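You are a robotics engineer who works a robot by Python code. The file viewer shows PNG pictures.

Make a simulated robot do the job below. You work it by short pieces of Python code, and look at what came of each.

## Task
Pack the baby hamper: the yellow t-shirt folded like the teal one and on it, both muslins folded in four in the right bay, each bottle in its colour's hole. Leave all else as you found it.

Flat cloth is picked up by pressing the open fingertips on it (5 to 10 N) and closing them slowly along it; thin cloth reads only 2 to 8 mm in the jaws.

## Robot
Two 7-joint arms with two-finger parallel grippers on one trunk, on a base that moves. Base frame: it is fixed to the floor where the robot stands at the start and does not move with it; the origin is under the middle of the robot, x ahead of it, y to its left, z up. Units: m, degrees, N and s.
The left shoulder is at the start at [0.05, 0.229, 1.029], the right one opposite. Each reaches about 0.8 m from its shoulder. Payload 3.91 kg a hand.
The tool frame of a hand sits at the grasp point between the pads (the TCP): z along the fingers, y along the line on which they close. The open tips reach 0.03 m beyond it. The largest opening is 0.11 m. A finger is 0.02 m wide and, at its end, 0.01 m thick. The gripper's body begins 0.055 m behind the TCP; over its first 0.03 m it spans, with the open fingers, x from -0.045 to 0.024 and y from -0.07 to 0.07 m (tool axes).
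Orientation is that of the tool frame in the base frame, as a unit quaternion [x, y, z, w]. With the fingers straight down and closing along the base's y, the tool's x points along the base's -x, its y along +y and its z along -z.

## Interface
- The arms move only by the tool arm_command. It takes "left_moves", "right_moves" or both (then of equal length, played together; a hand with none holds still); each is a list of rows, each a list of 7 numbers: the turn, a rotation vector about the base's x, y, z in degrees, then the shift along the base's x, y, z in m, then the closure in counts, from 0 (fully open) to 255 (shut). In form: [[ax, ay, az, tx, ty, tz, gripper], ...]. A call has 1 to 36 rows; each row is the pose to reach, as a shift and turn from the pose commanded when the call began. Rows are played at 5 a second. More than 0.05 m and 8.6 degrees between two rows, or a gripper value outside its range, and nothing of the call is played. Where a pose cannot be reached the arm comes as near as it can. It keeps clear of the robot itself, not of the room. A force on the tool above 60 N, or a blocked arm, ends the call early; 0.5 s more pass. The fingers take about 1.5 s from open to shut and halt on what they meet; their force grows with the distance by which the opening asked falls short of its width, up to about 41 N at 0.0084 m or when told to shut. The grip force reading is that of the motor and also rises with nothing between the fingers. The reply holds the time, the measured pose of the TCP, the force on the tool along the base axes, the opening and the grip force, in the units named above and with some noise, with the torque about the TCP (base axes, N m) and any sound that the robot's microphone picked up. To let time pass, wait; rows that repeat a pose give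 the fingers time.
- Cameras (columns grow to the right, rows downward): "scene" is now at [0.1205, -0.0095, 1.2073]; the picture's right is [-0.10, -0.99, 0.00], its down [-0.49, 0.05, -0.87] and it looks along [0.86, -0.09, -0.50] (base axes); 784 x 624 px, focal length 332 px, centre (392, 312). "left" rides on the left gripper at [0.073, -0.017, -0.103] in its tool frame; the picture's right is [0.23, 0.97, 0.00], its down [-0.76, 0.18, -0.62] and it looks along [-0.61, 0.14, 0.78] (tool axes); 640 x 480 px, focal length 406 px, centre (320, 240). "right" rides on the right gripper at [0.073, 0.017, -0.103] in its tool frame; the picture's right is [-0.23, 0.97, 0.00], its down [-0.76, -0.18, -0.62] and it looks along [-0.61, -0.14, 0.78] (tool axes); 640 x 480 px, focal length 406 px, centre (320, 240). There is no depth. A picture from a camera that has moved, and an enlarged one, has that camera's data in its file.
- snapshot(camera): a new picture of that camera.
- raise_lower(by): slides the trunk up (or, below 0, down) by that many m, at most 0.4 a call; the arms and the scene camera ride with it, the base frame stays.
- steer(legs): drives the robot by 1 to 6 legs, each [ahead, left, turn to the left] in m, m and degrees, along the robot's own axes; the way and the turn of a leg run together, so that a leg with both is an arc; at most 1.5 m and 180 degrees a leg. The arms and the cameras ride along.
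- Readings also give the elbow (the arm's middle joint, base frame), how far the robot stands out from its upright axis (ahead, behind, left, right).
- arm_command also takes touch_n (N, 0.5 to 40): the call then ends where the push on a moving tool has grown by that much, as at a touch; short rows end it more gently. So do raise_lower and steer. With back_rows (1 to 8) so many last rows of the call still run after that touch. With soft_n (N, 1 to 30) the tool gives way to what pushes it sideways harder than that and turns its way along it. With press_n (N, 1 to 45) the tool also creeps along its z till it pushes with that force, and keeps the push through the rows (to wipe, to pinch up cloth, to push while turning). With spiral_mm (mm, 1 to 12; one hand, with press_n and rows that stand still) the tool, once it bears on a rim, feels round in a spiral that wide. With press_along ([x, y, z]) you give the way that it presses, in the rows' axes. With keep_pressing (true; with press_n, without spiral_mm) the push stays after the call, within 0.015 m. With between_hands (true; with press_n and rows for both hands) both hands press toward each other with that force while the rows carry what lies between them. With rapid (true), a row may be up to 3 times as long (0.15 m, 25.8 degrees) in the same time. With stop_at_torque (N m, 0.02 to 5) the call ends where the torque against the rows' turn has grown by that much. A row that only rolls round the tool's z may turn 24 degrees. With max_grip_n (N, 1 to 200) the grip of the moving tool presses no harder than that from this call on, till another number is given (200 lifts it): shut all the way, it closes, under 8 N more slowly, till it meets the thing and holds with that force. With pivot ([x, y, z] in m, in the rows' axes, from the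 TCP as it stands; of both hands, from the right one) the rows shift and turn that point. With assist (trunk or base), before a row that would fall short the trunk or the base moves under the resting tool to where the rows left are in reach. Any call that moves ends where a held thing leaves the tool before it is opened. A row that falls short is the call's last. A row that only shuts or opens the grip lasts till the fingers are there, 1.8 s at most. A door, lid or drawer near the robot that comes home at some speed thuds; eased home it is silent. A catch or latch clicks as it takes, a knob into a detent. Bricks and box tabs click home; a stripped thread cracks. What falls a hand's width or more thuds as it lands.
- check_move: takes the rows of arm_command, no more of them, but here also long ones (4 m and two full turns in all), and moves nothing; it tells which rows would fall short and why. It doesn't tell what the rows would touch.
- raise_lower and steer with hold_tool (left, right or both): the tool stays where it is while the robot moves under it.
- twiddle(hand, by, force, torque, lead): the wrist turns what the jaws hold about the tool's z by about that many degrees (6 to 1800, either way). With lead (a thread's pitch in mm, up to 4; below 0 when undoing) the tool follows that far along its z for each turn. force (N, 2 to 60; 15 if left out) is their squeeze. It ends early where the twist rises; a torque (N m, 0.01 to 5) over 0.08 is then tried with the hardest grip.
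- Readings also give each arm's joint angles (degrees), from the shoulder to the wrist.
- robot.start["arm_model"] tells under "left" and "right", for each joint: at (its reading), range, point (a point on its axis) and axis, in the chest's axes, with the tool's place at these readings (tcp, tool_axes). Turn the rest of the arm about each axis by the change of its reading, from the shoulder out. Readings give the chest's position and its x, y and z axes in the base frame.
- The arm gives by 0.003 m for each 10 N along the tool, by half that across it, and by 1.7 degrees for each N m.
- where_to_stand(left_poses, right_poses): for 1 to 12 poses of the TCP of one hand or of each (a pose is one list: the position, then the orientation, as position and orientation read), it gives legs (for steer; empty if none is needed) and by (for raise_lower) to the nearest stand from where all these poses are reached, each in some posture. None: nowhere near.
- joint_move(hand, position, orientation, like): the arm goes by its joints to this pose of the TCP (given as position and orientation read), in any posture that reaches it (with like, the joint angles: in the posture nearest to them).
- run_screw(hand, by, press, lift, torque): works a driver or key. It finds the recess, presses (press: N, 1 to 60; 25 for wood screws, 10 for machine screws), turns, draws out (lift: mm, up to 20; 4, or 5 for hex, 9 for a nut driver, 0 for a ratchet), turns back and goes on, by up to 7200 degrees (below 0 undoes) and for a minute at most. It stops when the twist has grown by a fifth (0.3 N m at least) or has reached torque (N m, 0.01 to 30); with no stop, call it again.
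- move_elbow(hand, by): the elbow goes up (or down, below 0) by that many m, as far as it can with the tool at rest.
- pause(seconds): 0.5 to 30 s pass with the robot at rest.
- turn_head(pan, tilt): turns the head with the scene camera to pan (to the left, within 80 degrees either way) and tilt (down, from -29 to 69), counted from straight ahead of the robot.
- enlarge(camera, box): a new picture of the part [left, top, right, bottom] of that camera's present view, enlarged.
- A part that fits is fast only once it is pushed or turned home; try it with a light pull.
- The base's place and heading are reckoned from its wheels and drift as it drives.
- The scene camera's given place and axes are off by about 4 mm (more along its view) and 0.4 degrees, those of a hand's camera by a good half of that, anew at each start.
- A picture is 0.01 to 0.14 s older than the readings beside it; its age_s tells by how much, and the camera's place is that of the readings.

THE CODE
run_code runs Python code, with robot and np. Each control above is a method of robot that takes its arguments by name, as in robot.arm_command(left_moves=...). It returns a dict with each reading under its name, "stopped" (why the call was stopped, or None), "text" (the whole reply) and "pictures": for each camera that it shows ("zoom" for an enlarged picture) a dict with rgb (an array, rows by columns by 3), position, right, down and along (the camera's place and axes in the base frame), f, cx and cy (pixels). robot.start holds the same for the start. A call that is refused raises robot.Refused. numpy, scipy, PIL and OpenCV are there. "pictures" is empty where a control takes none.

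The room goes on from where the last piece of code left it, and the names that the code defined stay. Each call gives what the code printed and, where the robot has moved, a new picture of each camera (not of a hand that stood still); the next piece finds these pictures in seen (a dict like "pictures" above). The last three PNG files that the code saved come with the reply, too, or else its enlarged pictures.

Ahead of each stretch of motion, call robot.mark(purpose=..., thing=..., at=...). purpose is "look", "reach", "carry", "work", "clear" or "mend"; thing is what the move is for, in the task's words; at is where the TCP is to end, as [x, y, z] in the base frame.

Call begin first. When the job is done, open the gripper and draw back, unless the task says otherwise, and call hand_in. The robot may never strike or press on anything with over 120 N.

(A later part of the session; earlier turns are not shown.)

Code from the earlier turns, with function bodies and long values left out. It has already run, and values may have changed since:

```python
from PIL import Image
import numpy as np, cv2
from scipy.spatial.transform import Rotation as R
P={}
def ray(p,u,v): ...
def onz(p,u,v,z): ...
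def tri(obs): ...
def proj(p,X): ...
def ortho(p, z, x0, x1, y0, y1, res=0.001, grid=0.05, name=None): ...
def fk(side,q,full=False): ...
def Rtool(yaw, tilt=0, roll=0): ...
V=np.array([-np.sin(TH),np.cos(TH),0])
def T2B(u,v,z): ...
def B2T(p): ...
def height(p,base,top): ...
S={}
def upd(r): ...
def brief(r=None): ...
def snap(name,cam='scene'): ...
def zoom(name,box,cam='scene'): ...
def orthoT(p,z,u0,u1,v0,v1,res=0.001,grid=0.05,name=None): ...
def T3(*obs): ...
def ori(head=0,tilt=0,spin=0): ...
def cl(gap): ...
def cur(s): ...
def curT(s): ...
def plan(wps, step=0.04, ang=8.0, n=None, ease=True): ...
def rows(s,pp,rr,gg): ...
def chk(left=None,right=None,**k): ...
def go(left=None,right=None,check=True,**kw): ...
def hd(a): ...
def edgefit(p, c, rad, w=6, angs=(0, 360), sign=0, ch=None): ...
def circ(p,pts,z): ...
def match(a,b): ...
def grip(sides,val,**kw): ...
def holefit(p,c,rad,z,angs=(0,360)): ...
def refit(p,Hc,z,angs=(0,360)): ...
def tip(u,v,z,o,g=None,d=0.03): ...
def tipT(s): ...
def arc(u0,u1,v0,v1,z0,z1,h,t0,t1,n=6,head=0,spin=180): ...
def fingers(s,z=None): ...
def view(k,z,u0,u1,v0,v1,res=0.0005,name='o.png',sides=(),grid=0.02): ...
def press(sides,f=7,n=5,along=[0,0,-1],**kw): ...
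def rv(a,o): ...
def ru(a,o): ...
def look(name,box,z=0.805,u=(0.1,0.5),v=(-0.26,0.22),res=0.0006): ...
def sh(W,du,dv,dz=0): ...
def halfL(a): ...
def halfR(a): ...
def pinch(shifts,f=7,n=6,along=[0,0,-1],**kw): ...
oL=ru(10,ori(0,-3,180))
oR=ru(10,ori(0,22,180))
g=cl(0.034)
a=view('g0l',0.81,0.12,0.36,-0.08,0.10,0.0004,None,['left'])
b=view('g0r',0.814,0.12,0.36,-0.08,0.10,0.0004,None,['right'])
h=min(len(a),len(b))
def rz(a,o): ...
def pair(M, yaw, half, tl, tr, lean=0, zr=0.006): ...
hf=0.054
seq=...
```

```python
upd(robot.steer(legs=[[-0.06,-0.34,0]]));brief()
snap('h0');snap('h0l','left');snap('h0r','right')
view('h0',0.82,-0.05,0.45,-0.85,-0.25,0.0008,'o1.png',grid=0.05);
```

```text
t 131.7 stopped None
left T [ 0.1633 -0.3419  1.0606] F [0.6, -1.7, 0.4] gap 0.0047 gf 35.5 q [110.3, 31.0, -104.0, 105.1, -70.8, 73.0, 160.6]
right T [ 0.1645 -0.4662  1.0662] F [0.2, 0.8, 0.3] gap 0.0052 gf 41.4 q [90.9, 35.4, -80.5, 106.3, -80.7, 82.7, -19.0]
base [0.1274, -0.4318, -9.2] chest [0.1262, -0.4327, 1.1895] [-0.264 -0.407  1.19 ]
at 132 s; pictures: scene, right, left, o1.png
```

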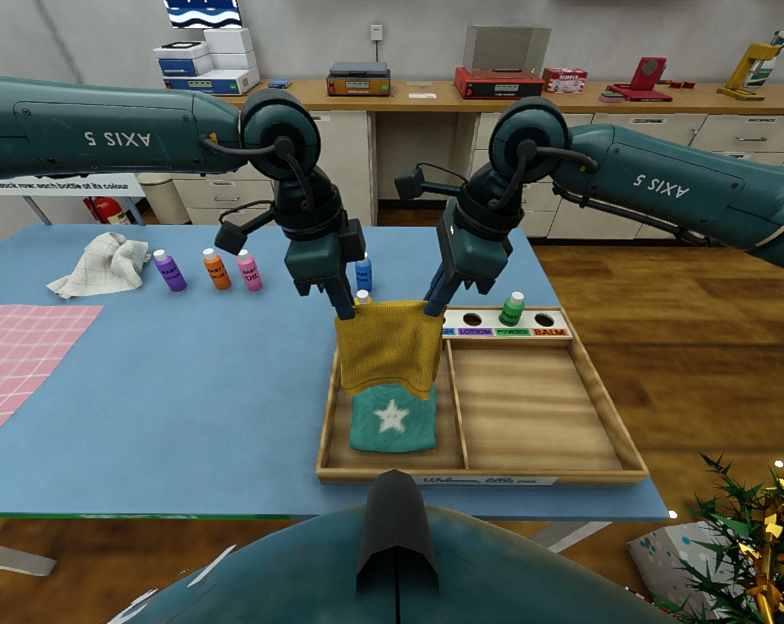

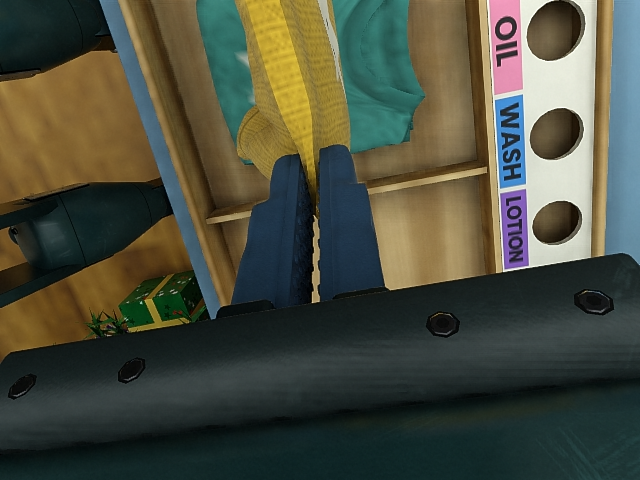

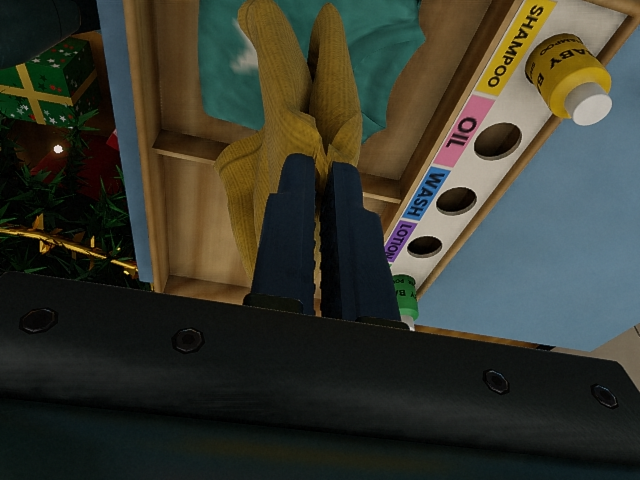

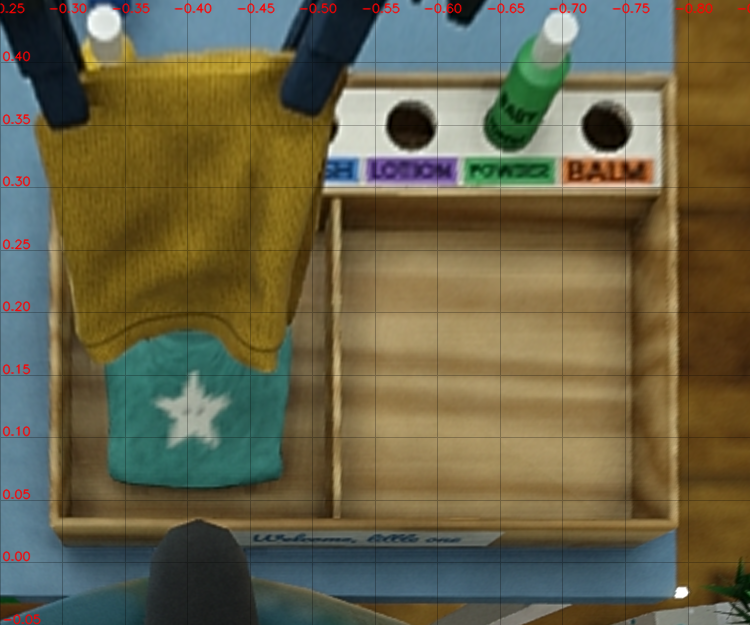

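```python
vc=-0.407
def P2(u,z,lean): return pair((u,vc,z),90,hf,-10,18,lean,zr=0.003)
seq=[P2(0.25,1.015,0),P2(0.272,0.99,-3),P2(0.25,0.968,-7),P2(0.205,0.948,-13),P2(0.15,0.91,-21),P2(0.105,0.865,-29),P2(0.083,0.842,-35)]
chk([s[0] for s in seq],[s[1] for s in seq],step=0.02)
go([s[0] for s in seq[:5]],[s[1] for s in seq[:5]],step=0.025,ang=6);brief()
zoom('h1z',[290,300,490,490]);
```

```text
rows 21 left hand would fall short: row 20, 21 (row 20: joint 5, 7 at its end (1 is at the shoulder); short by 0.011 m and 2.0 degrees; another posture of the arm reaches the last pose; with assist the robot looks for a place from which the rows are in reach)
right hand would fall short: row 21 (row 21: joint 5 at its end (1 is at the shoulder); short by 0.008 m and 2.0 degrees; another posture of the arm reaches the last pose; with assist the robot looks for a place from which the rows are in reach)
["left joints allow a turn about the tool's z of: [360.0, -40.0]", "right joints allow a turn about the tool's z of: [230.0, -210.0]"]
t 135.3 stopped None
left T [ 0.1395 -0.3478  0.9381] F [0.2, -2.0, 1.0] gap 0.0047 gf 34.8 q [63.7, 34.0, -78.1, 122.8, -129.6, 86.2, 172.0]
right T [ 0.139  -0.4702  0.9398] F [0.8, 0.5, 0.6] gap 0.0052 gf 40.7 q [77.5, 41.5, -93.6, 125.1, -124.4, 65.9, -3.6]
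base [0.1274, -0.432, -9.2] chest [0.1259, -0.433, 1.1895] [-0.264 -0.407  1.19 ]
at 136 s; pictures: scene, right, left, 267_zoom.png
```

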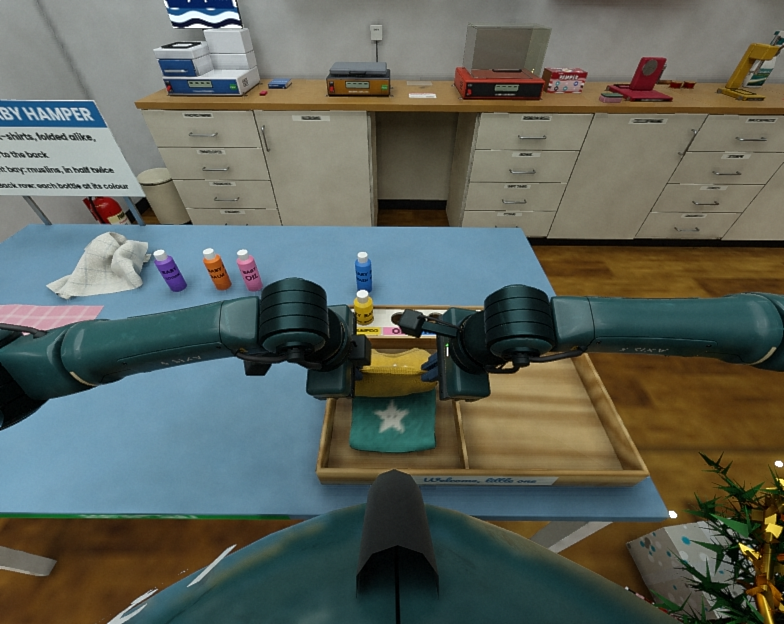

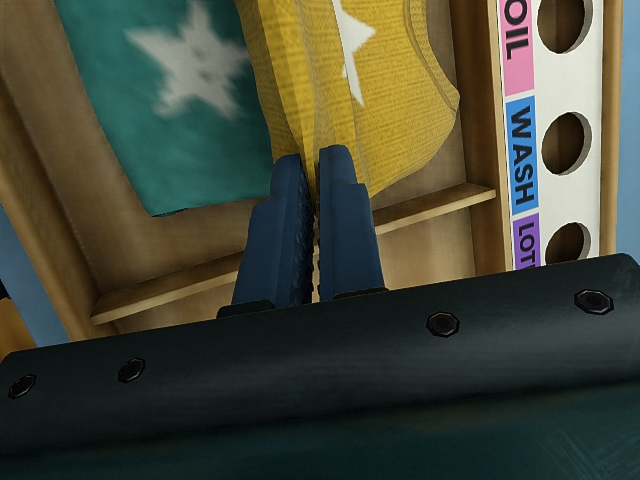

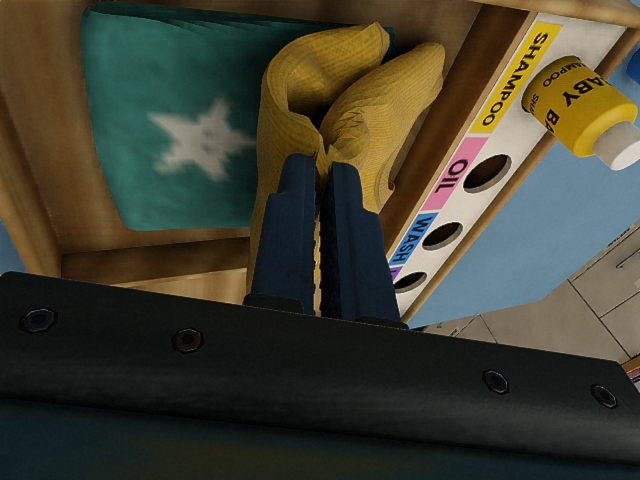

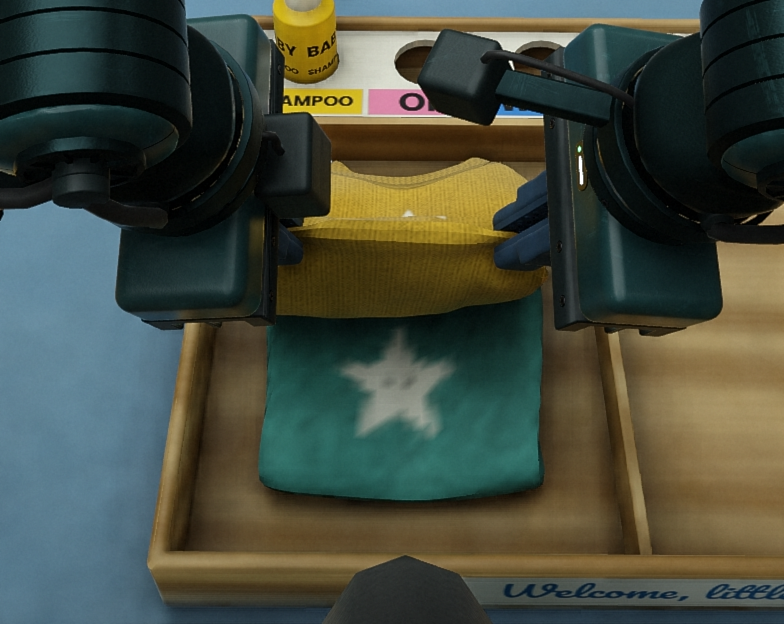

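```python
done=False
for ln in [-24,-20,-15,-10]:
    seq=[P2(0.105,0.875,(ln-21)/2),P2(0.078,0.848,ln)]
    try:
        go([s[0] for s in seq],[s[1] for s in seq],step=0.02,ang=6);print(ln);break
    except RuntimeError as e: print(ln,str(e)[:150])
brief()
zoom('h2z',[290,320,490,500]);Image.fromarray(P['h2z']['rgb']).save('z.png')
view('h2z',0.835,0.0,0.33,-0.56,-0.27,0.0005,'o1.png',grid=0.05);
```

```text
["left joints allow a turn about the tool's z of: [360.0, -10.0]", "right joints allow a turn about the tool's z of: [210.0, -230.0]"]
-24
t 139.4 stopped None
left T [ 0.0658 -0.3489  0.8747] F [0.4, -1.8, 1.2] gap 0.0047 gf 35.3 q [40.4, 33.5, -76.4, 131.9, -155.0, 91.8, 172.9]
right T [ 0.0668 -0.4708  0.8775] F [1.2, 0.9, 0.9] gap 0.0052 gf 40.8 q [65.1, 41.9, -100.8, 134.1, -149.1, 69.1, 8.4]
base [0.1274, -0.432, -9.2] chest [0.1259, -0.4331, 1.1895] [-0.264 -0.407  1.19 ]
at 140 s; pictures: scene, right, left, z.png, o1.png
```

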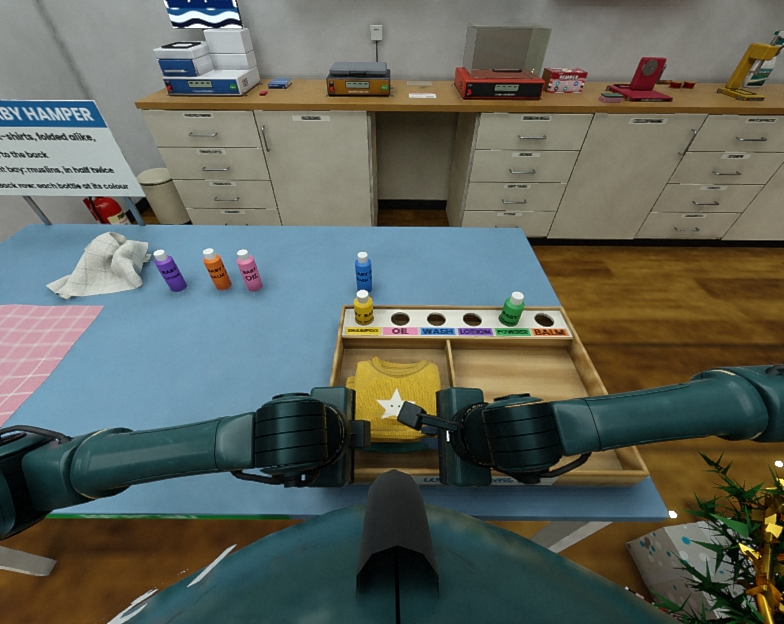

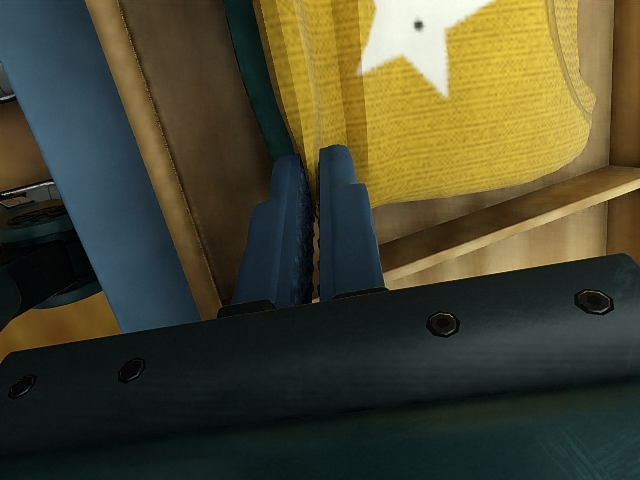

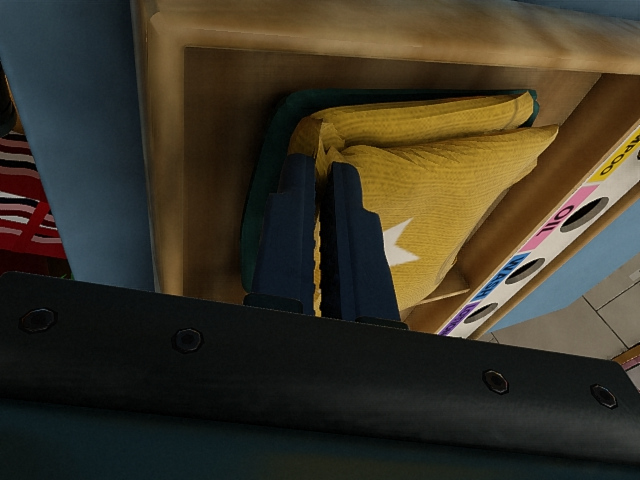

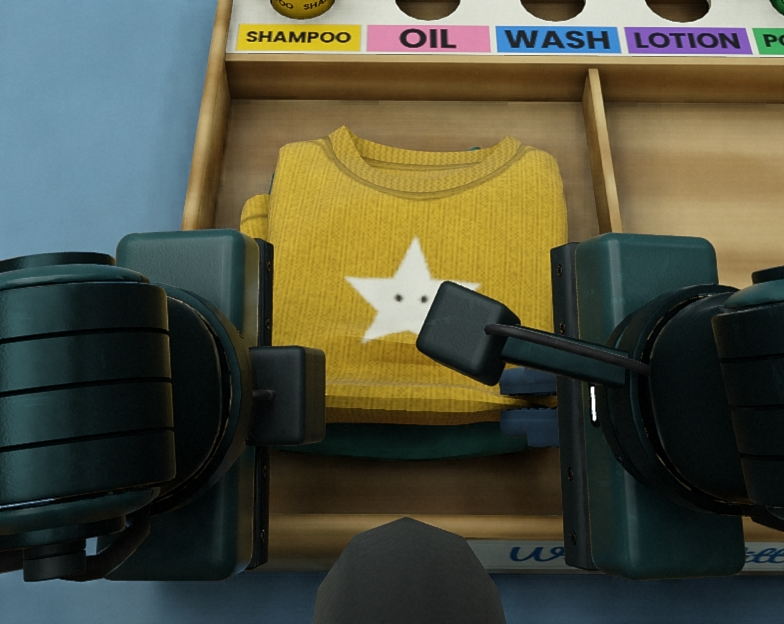

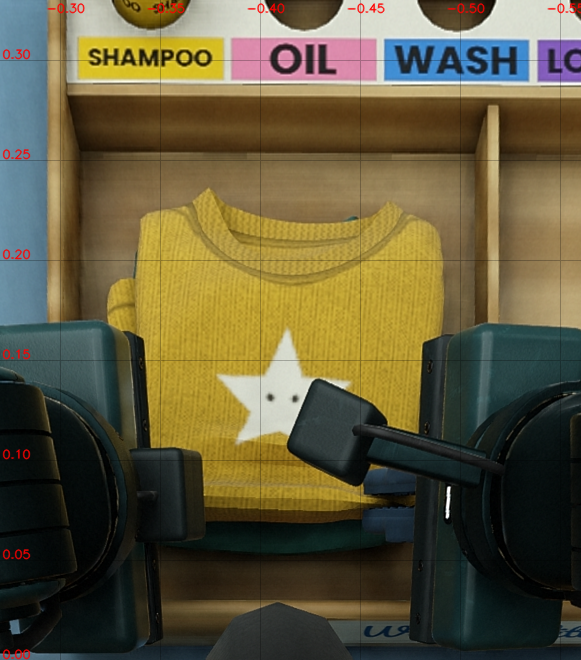

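```python
robot.mark(purpose='clear',thing='yellow t-shirt',at=T2B(0.10,-0.6,1.02).tolist())
def wg(w,g): return (w[0],w[1],g)
s1=P2(0.076,0.848,-22);s2=P2(0.064,0.852,-16);s3=P2(0.066,0.90,-8)
Lw=[wg(s1[0],cl(0.016)),wg(s2[0],cl(0.024)),wg(s3[0],cl(0.028)),tip(0.12,-0.2,0.99,ori(0,0,235))]
Rw=[wg(s1[1],cl(0.016)),wg(s2[1],cl(0.024)),wg(s3[1],cl(0.028)),tip(0.12,-0.62,0.99,ori(0,0,-125))]
go(Lw,Rw,step=0.035);brief()
zoom('h3z',[290,320,490,500]);Image.fromarray(P['h3z']['rgb']).save('z.png')
view('h3z',0.835,0.0,0.33,-0.56,-0.27,0.0005,'o1.png',grid=0.05);
```

```text
["left joints allow a turn about the tool's z of: [290.0, -50.0]", "right joints allow a turn about the tool's z of: [160.0, -180.0]"]
t 144.0 stopped None
left T [ 0.1203 -0.199   1.0196] F [0.6, -0.5, 0.4] gap 0.0289 gf 0.1 q [76.8, 53.3, -70.4, 120.6, -92.0, 101.9, 120.8]
right T [ 0.1197 -0.6195  1.02  ] F [0.0, 0.0, 0.4] gap 0.0291 gf 0.1 q [89.9, 56.4, -85.7, 121.3, -87.9, 93.7, 9.9]
base [0.1274, -0.432, -9.2] chest [0.126, -0.4329, 1.1891] [-0.264 -0.407  1.189]
at 144 s; pictures: scene, right, left, z.png, o1.png
```

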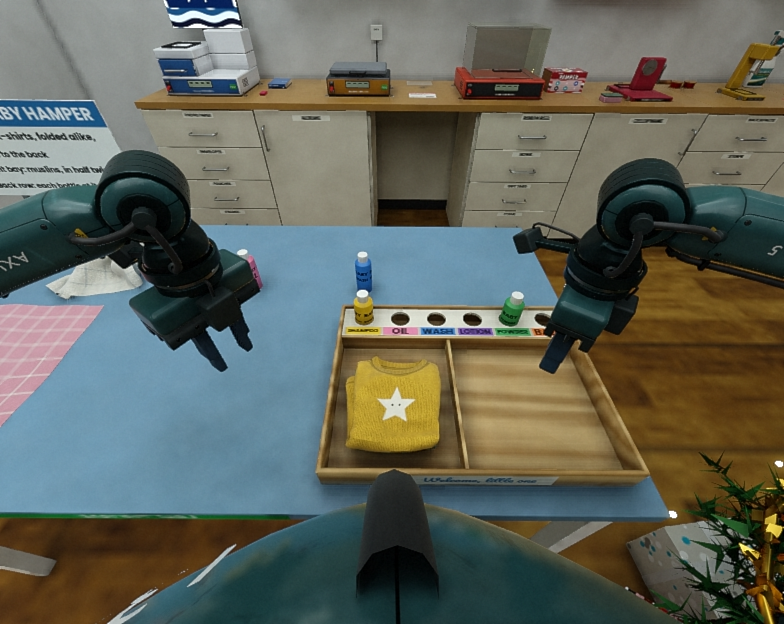

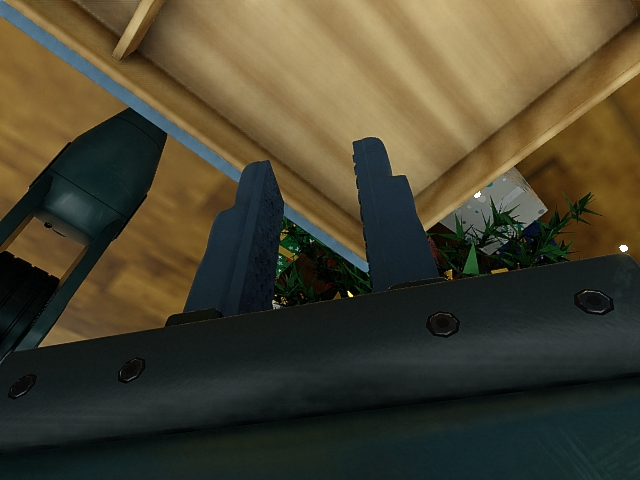

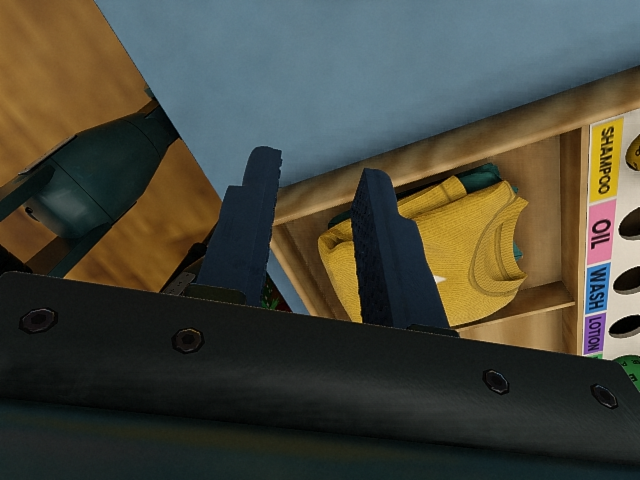

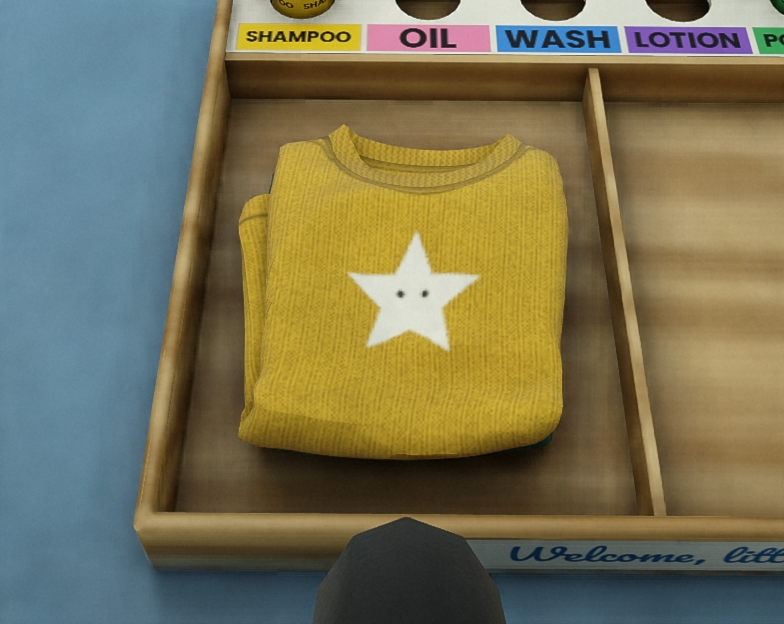

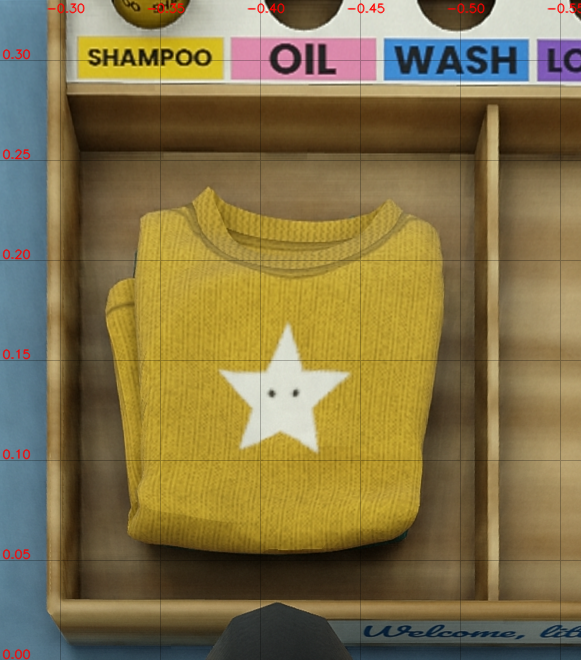

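```python
P['h3l']=seen['left'];P['h3r']=seen['right'];P['h3']=seen['scene']
ch=B2T(S['chest position'])
for k,uv in [('h3r',(140,108)),('h3r',(167,135)),('h3l',(165,95)),('h3l',(183,135)),('h0l',(170,200)),('h0l',(160,182)),('h0l',(110,25)),('h0r',(85,10))]:
    print(k,[ (B2T(onz(P[k],*uv,z))-ch)[:2].round(3).tolist() for z in (0.1,0.2)])
qq=Rtool(-9.3+180).as_quat().tolist()
for vv in [0.25,0.35,0.45,0.55,-0.45,-0.55,-0.65]:
    r=robot.where_to_stand(left_poses=[T2B(0.38,vv+0.229,0.83).tolist()+qq],right_poses=[T2B(0.38,vv-0.229,0.83).tolist()+qq])
    print(vv,r['text'].replace('\n',' '))
orthoT(P['d9'],0.797,-0.05,0.8,0.1,0.8,name='o.png');
```

```text
h3r [[-0.153, -0.079], [-0.095, -0.087]]
h3r [[-0.173, -0.167], [-0.113, -0.166]]
h3l [[-0.084, 0.095], [-0.035, 0.113]]
h3l [[-0.102, -0.012], [-0.052, 0.016]]
h0l [[0.083, -0.941], [0.114, -0.836]]
h0l [[0.053, -0.863], [0.087, -0.766]]
h0l [[-0.041, -0.365], [0.002, -0.315]]
h0r [[-0.156, 0.273], [-0.101, 0.246]]
0.25 legs: [[0.075, 0.6, 0.0]] by: -0.2
0.35 legs: [[0.075, 0.75, 0.0]] by: -0.2
0.45 legs: [[0.075, 0.825, 0.0]] by: -0.2
0.55 legs: [[0.075, 0.825, 0.0]] by: -0.2
-0.45 legs: [[0.075, 0.0, 0.0]] by: -0.2
-0.55 legs: [[0.075, -0.075, 0.0]] by: -0.2
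-0.65 legs: [[0.075, -0.075, 0.0]] by: -0.2
at 144 s; pictures: scene, o.png
```

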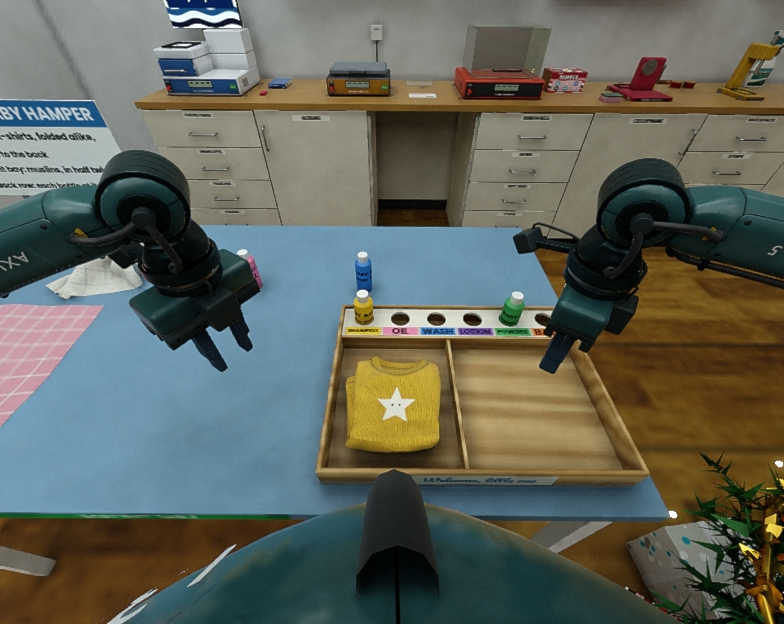

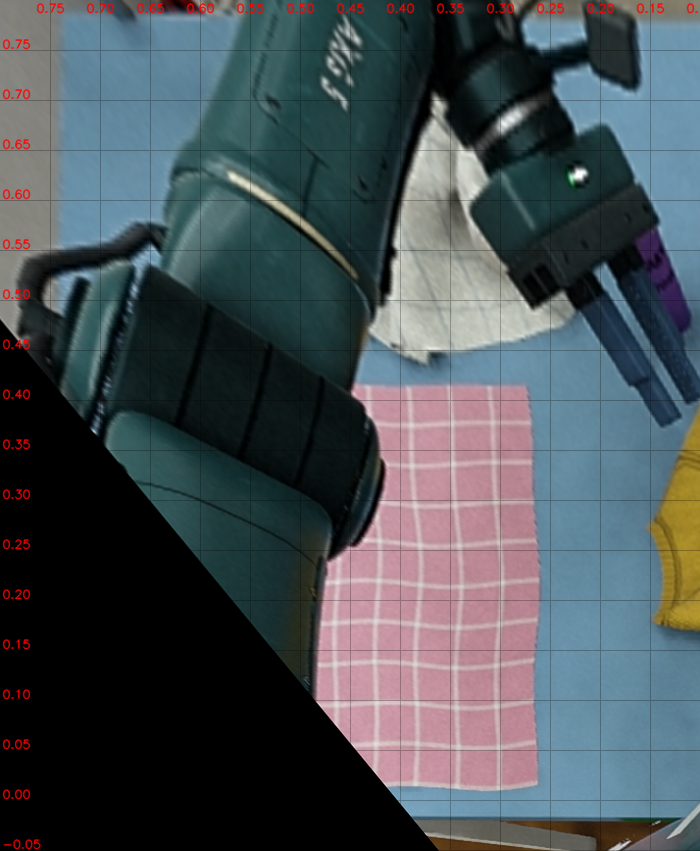

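```python
print('wall',B2T(onz(P['s2'],200,357,0)))
robot.mark(purpose='reach',thing='pink muslin',at=T2B(0.213,0.28,0.83).tolist())
upd(robot.steer(legs=[[0.035,0.797,0]]));brief()
snap('i0')
view('i0',0.797,-0.05,0.85,0.0,0.8,0.001,'o1.png',grid=0.05);
```

```text
wall [0.0352 1.6035 0.    ]
t 151.5 stopped None
left T [0.1393 0.5963 1.0199] F [0.5, -0.3, 0.4] gap 0.0289 gf 0.1 q [76.7, 53.2, -70.3, 120.7, -92.1, 101.9, 120.5]
right T [0.1505 0.1759 1.02  ] F [0.0, 0.2, 0.3] gap 0.0291 gf 0.0 q [89.9, 56.4, -85.7, 121.2, -87.8, 93.7, 9.9]
base [0.2827, 0.339, -7.5] chest [0.2776, 0.3383, 1.1891] [-0.239  0.379  1.189]
at 151 s; pictures: scene, right, left, o1.png
```

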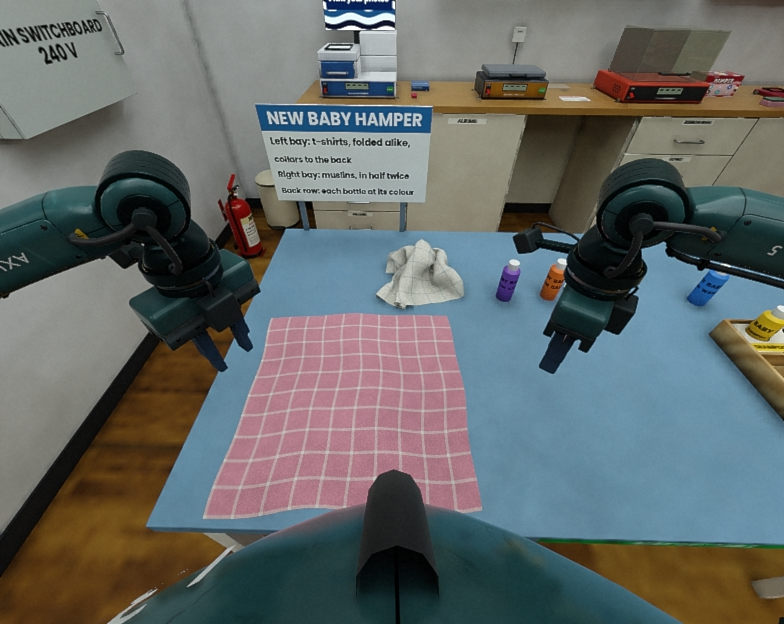

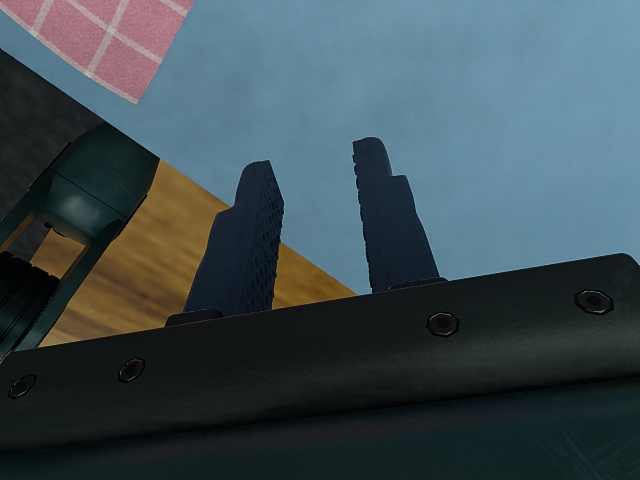

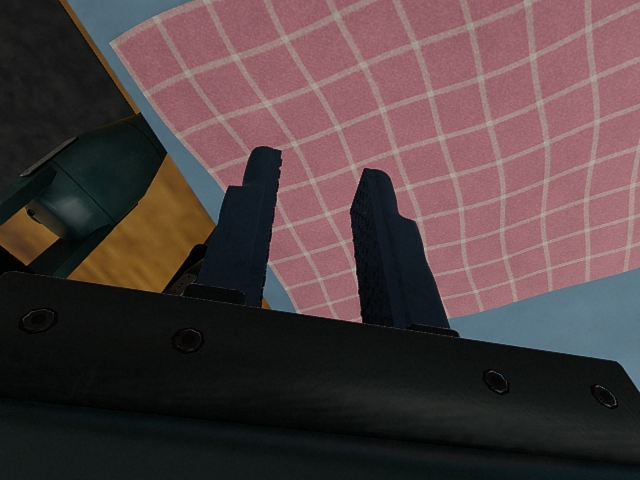

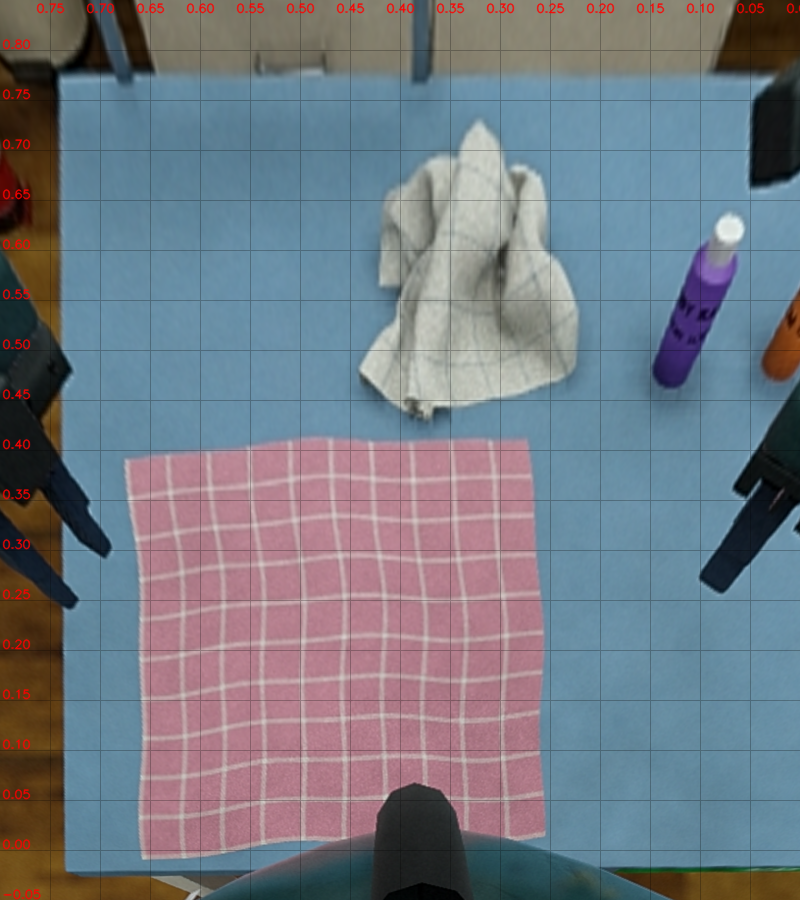

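```python
oL=ori(-4,0,90);oR=ori(-4,0,-90);g=cl(0.032)
go([tip(0.17,0.63,0.92,ori(-2,0,160),g),tip(0.192,0.646,0.83,oL)],[tip(0.19,0.24,0.92,ori(-2,0,-105),g),tip(0.217,0.271,0.833,oR)]);brief()
snap('i1l','left');snap('i1r','right')
a=view('i1l',0.797,0.1,0.3,0.56,0.74,0.0004,None,['left']);b=view('i1r',0.801,0.12,0.32,0.18,0.36,0.0004,None,['right'])
h=min(len(a),len(b));Image.fromarray(np.hstack([a[:h],b[:h]])).save('o.png')
```

```text
["left joints allow a turn about the tool's z of: [120.0, -220.0]", "right joints allow a turn about the tool's z of: [210.0, -150.0]"]
t 156.1 stopped None
left T [0.1918 0.6459 0.8596] F [0.2, -0.4, 0.5] gap 0.0317 gf 0.1 q [66.0, 53.6, -84.4, 102.5, -106.9, 79.6, -46.2]
right T [0.217  0.2711 0.8624] F [0.1, -0.1, 0.2] gap 0.032 gf 0.0 q [75.1, 32.5, -95.1, 95.9, -104.1, 78.6, -19.0]
base [0.2827, 0.3391, -7.5] chest [0.2777, 0.3382, 1.1886] [-0.239  0.379  1.189]
at 156 s; pictures: scene, right, left, o.png
```

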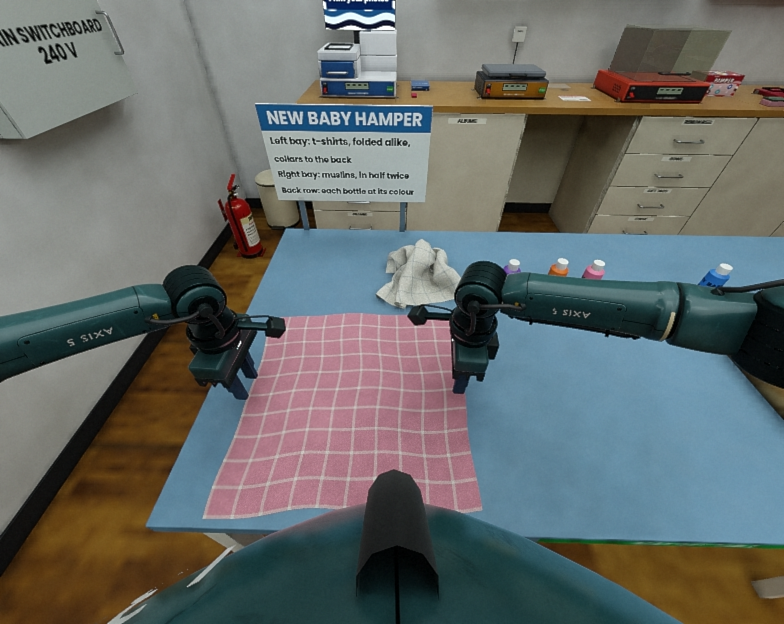

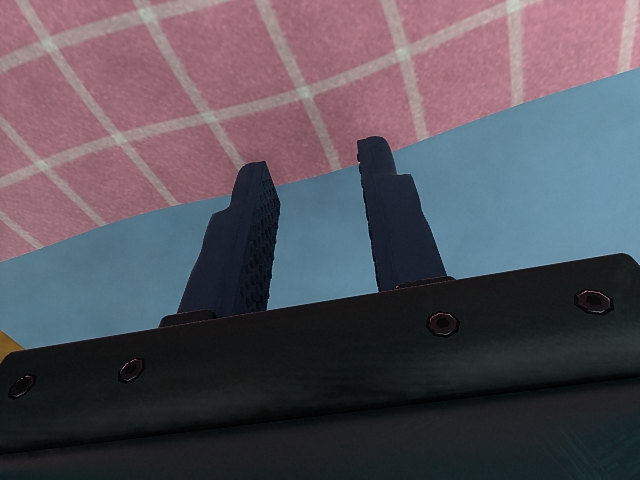

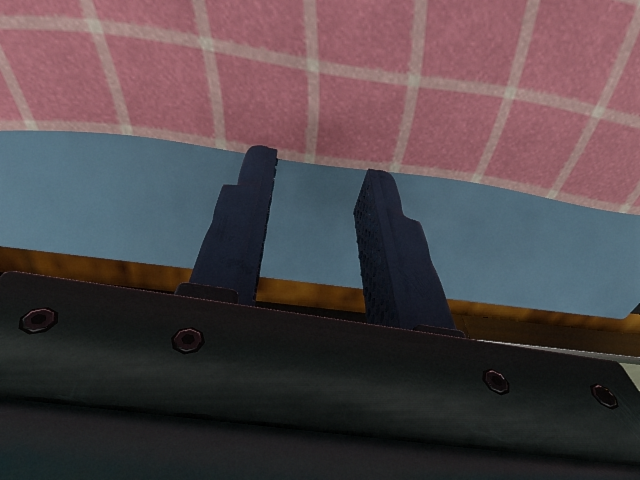

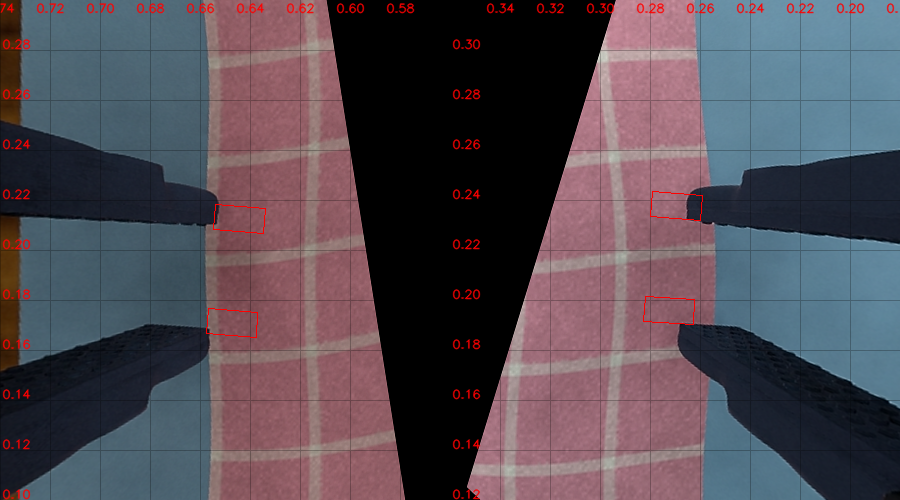

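```python
go([tip(0.194,0.644,0.802,oL)],[tip(0.217,0.268,0.806,oR)],step=0.015)
press(['left','right'],7,4,keep_pressing=True);print(tipT('left'),tipT('right'),S['left_contact_force'],S['right_contact_force'])
robot.mark(purpose='work',thing='pink muslin',at=T2B(0.11,0.2,0.84).tolist())
pinch({'left':(0,0),'right':(0,0)},n=6);brief();print(tipT('left'),tipT('right'))
```

```text
["left joints allow a turn about the tool's z of: [130.0, -220.0]", "right joints allow a turn about the tool's z of: [230.0, -150.0]"]
[]
[0.194  0.6442 0.7964] [0.2175 0.2681 0.8028] [-0.2, 0.9, 10.0] [-1.0, -0.9, 7.7]
[]
t 165.9 stopped None
left T [0.1939 0.6435 0.8261] F [-0.2, -1.3, 6.1] gap 0.0 gf 8.5 q [62.8, 51.4, -85.6, 98.7, -109.7, 75.9, -46.6]
right T [0.2168 0.2687 0.8331] F [-0.9, 0.4, 8.6] gap 0.0 gf 11.4 q [72.1, 31.9, -96.2, 93.5, -106.8, 75.4, -19.5]
base [0.2827, 0.3391, -7.5] chest [0.2766, 0.338, 1.1888] [-0.24   0.378  1.189]
[0.194  0.6435 0.7961] [0.217  0.2687 0.8031]
at 166 s; pictures: scene, right, left
```

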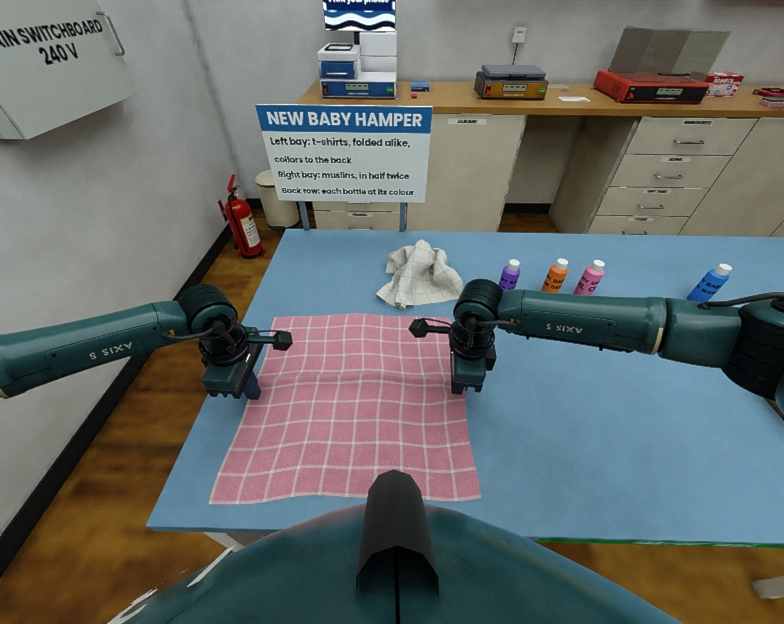

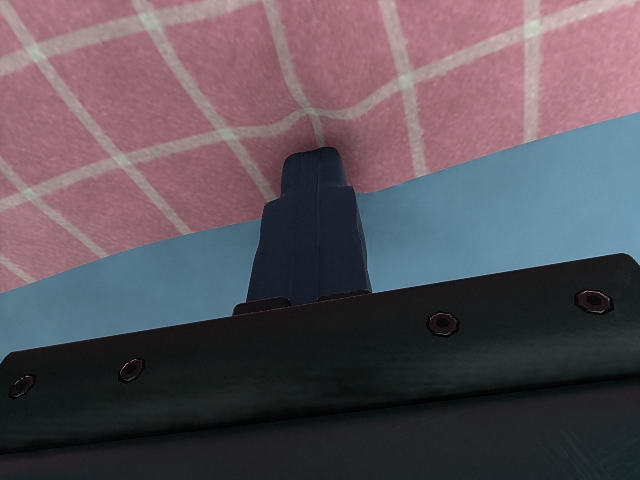

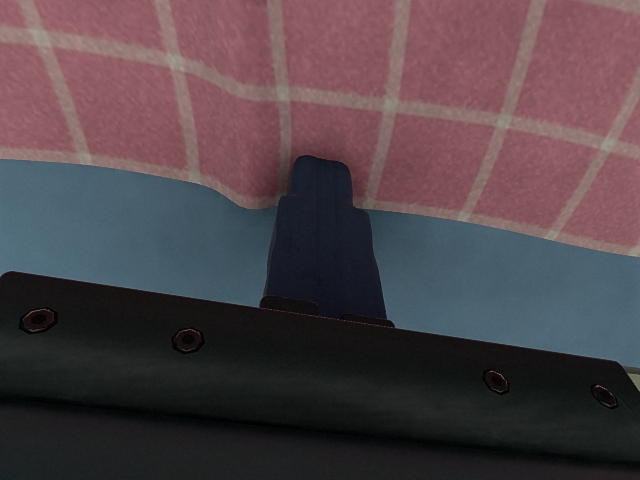

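```python
robot.mark(purpose='mend',thing='pink muslin',at=T2B(0.22,0.27,0.833).tolist())
g=cl(0.07)
go([tip(0.196,0.644,0.812,oL,255),tip(0.208,0.644,0.818,oL,g)],[tip(0.217,0.268,0.818,oR,255),tip(0.22,0.268,0.824,oR,g)],step=0.015);brief()
snap('i2l','left');snap('i2r','right')
a=view('i2l',0.797,0.1,0.3,0.56,0.74,0.0004,None,['left']);b=view('i2r',0.803,0.12,0.32,0.18,0.36,0.0004,None,['right'])
h=min(len(a),len(b));Image.fromarray(np.hstack([a[:h],b[:h]])).save('o.png')
```

```text
["left joints allow a turn about the tool's z of: [120.0, -250.0]", "right joints allow a turn about the tool's z of: [200.0, -150.0]"]
t 167.8 stopped None
left T [0.2084 0.6444 0.8451] F [0.3, -0.3, 0.4] gap 0.0702 gf 0.1 q [65.0, 50.6, -84.3, 97.2, -107.6, 78.5, -47.6]
right T [0.2204 0.2668 0.8501] F [0.0, 0.0, 0.2] gap 0.0702 gf 0.0 q [73.8, 32.6, -95.2, 94.3, -104.9, 77.4, -20.4]
base [0.2827, 0.3391, -7.5] chest [0.2777, 0.338, 1.1887] [-0.239  0.378  1.189]
at 168 s; pictures: scene, right, left, o.png
```

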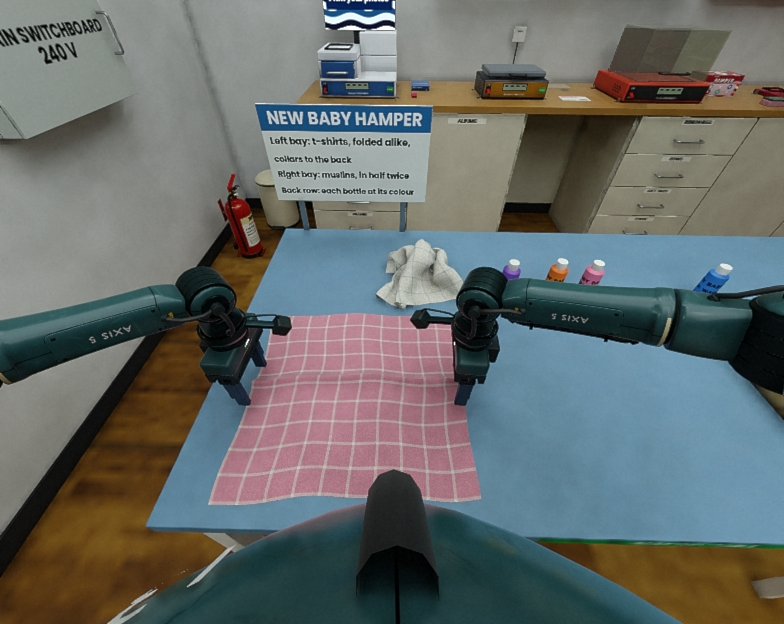

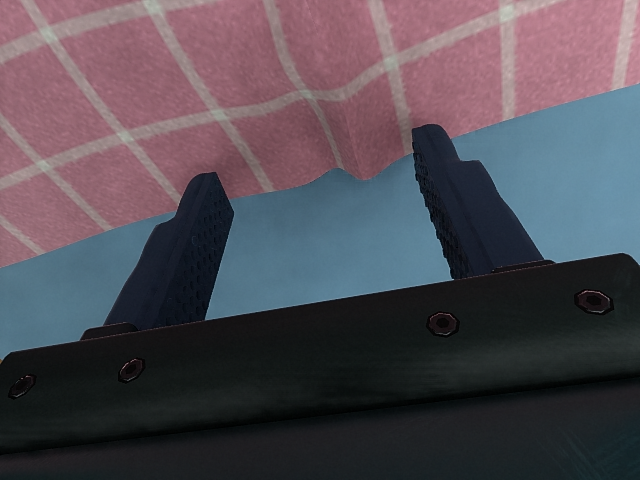

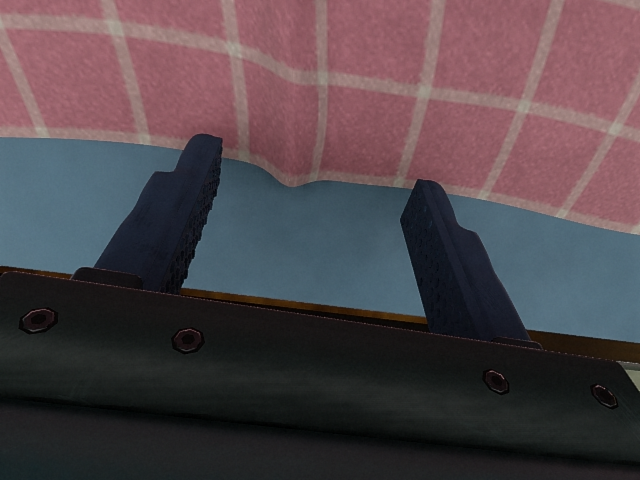

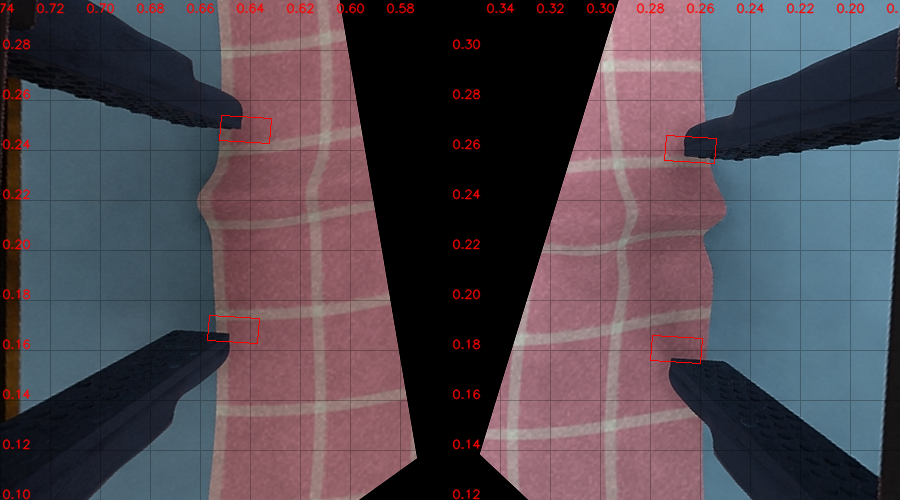

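```python
go([tip(0.205,0.638,0.800,oL)],[tip(0.2225,0.273,0.807,oR)],step=0.015)
press(['left','right'],7,3,keep_pressing=True);print(tipT('left'),tipT('right'),S['left_contact_force'],S['right_contact_force'],S['left_wrist_torque'],S['right_wrist_torque'])
pinch({'left':(0,0),'right':(0,0)},n=11);brief();print(tipT('left'),tipT('right'))
```

```text
["left joints allow a turn about the tool's z of: [120.0, -250.0]", "right joints allow a turn about the tool's z of: [200.0, -150.0]"]
[]
[0.2052 0.6386 0.7962] [0.2221 0.2733 0.8032] [-0.1, 0.2, 8.8] [-1.1, -0.8, 8.9] [0.14, 0.35, -0.01] [-0.06, 0.16, 0.01]
[]
t 174.9 stopped None
left T [0.2053 0.6381 0.8262] F [-0.5, -0.1, 9.4] gap 0.0026 gf 25.3 q [63.1, 49.1, -85.1, 95.9, -109.3, 76.6, -47.5]
right T [0.2226 0.274  0.8331] F [0.2, 1.4, 4.8] gap 0.0023 gf 41.6 q [72.1, 30.6, -95.8, 91.6, -106.4, 75.7, -20.8]
base [0.2827, 0.3391, -7.5] chest [0.2768, 0.338, 1.189] [-0.239  0.378  1.189]
[0.2053 0.6382 0.7962] [0.2227 0.274  0.8031]
at 175 s; pictures: scene, right, left
```

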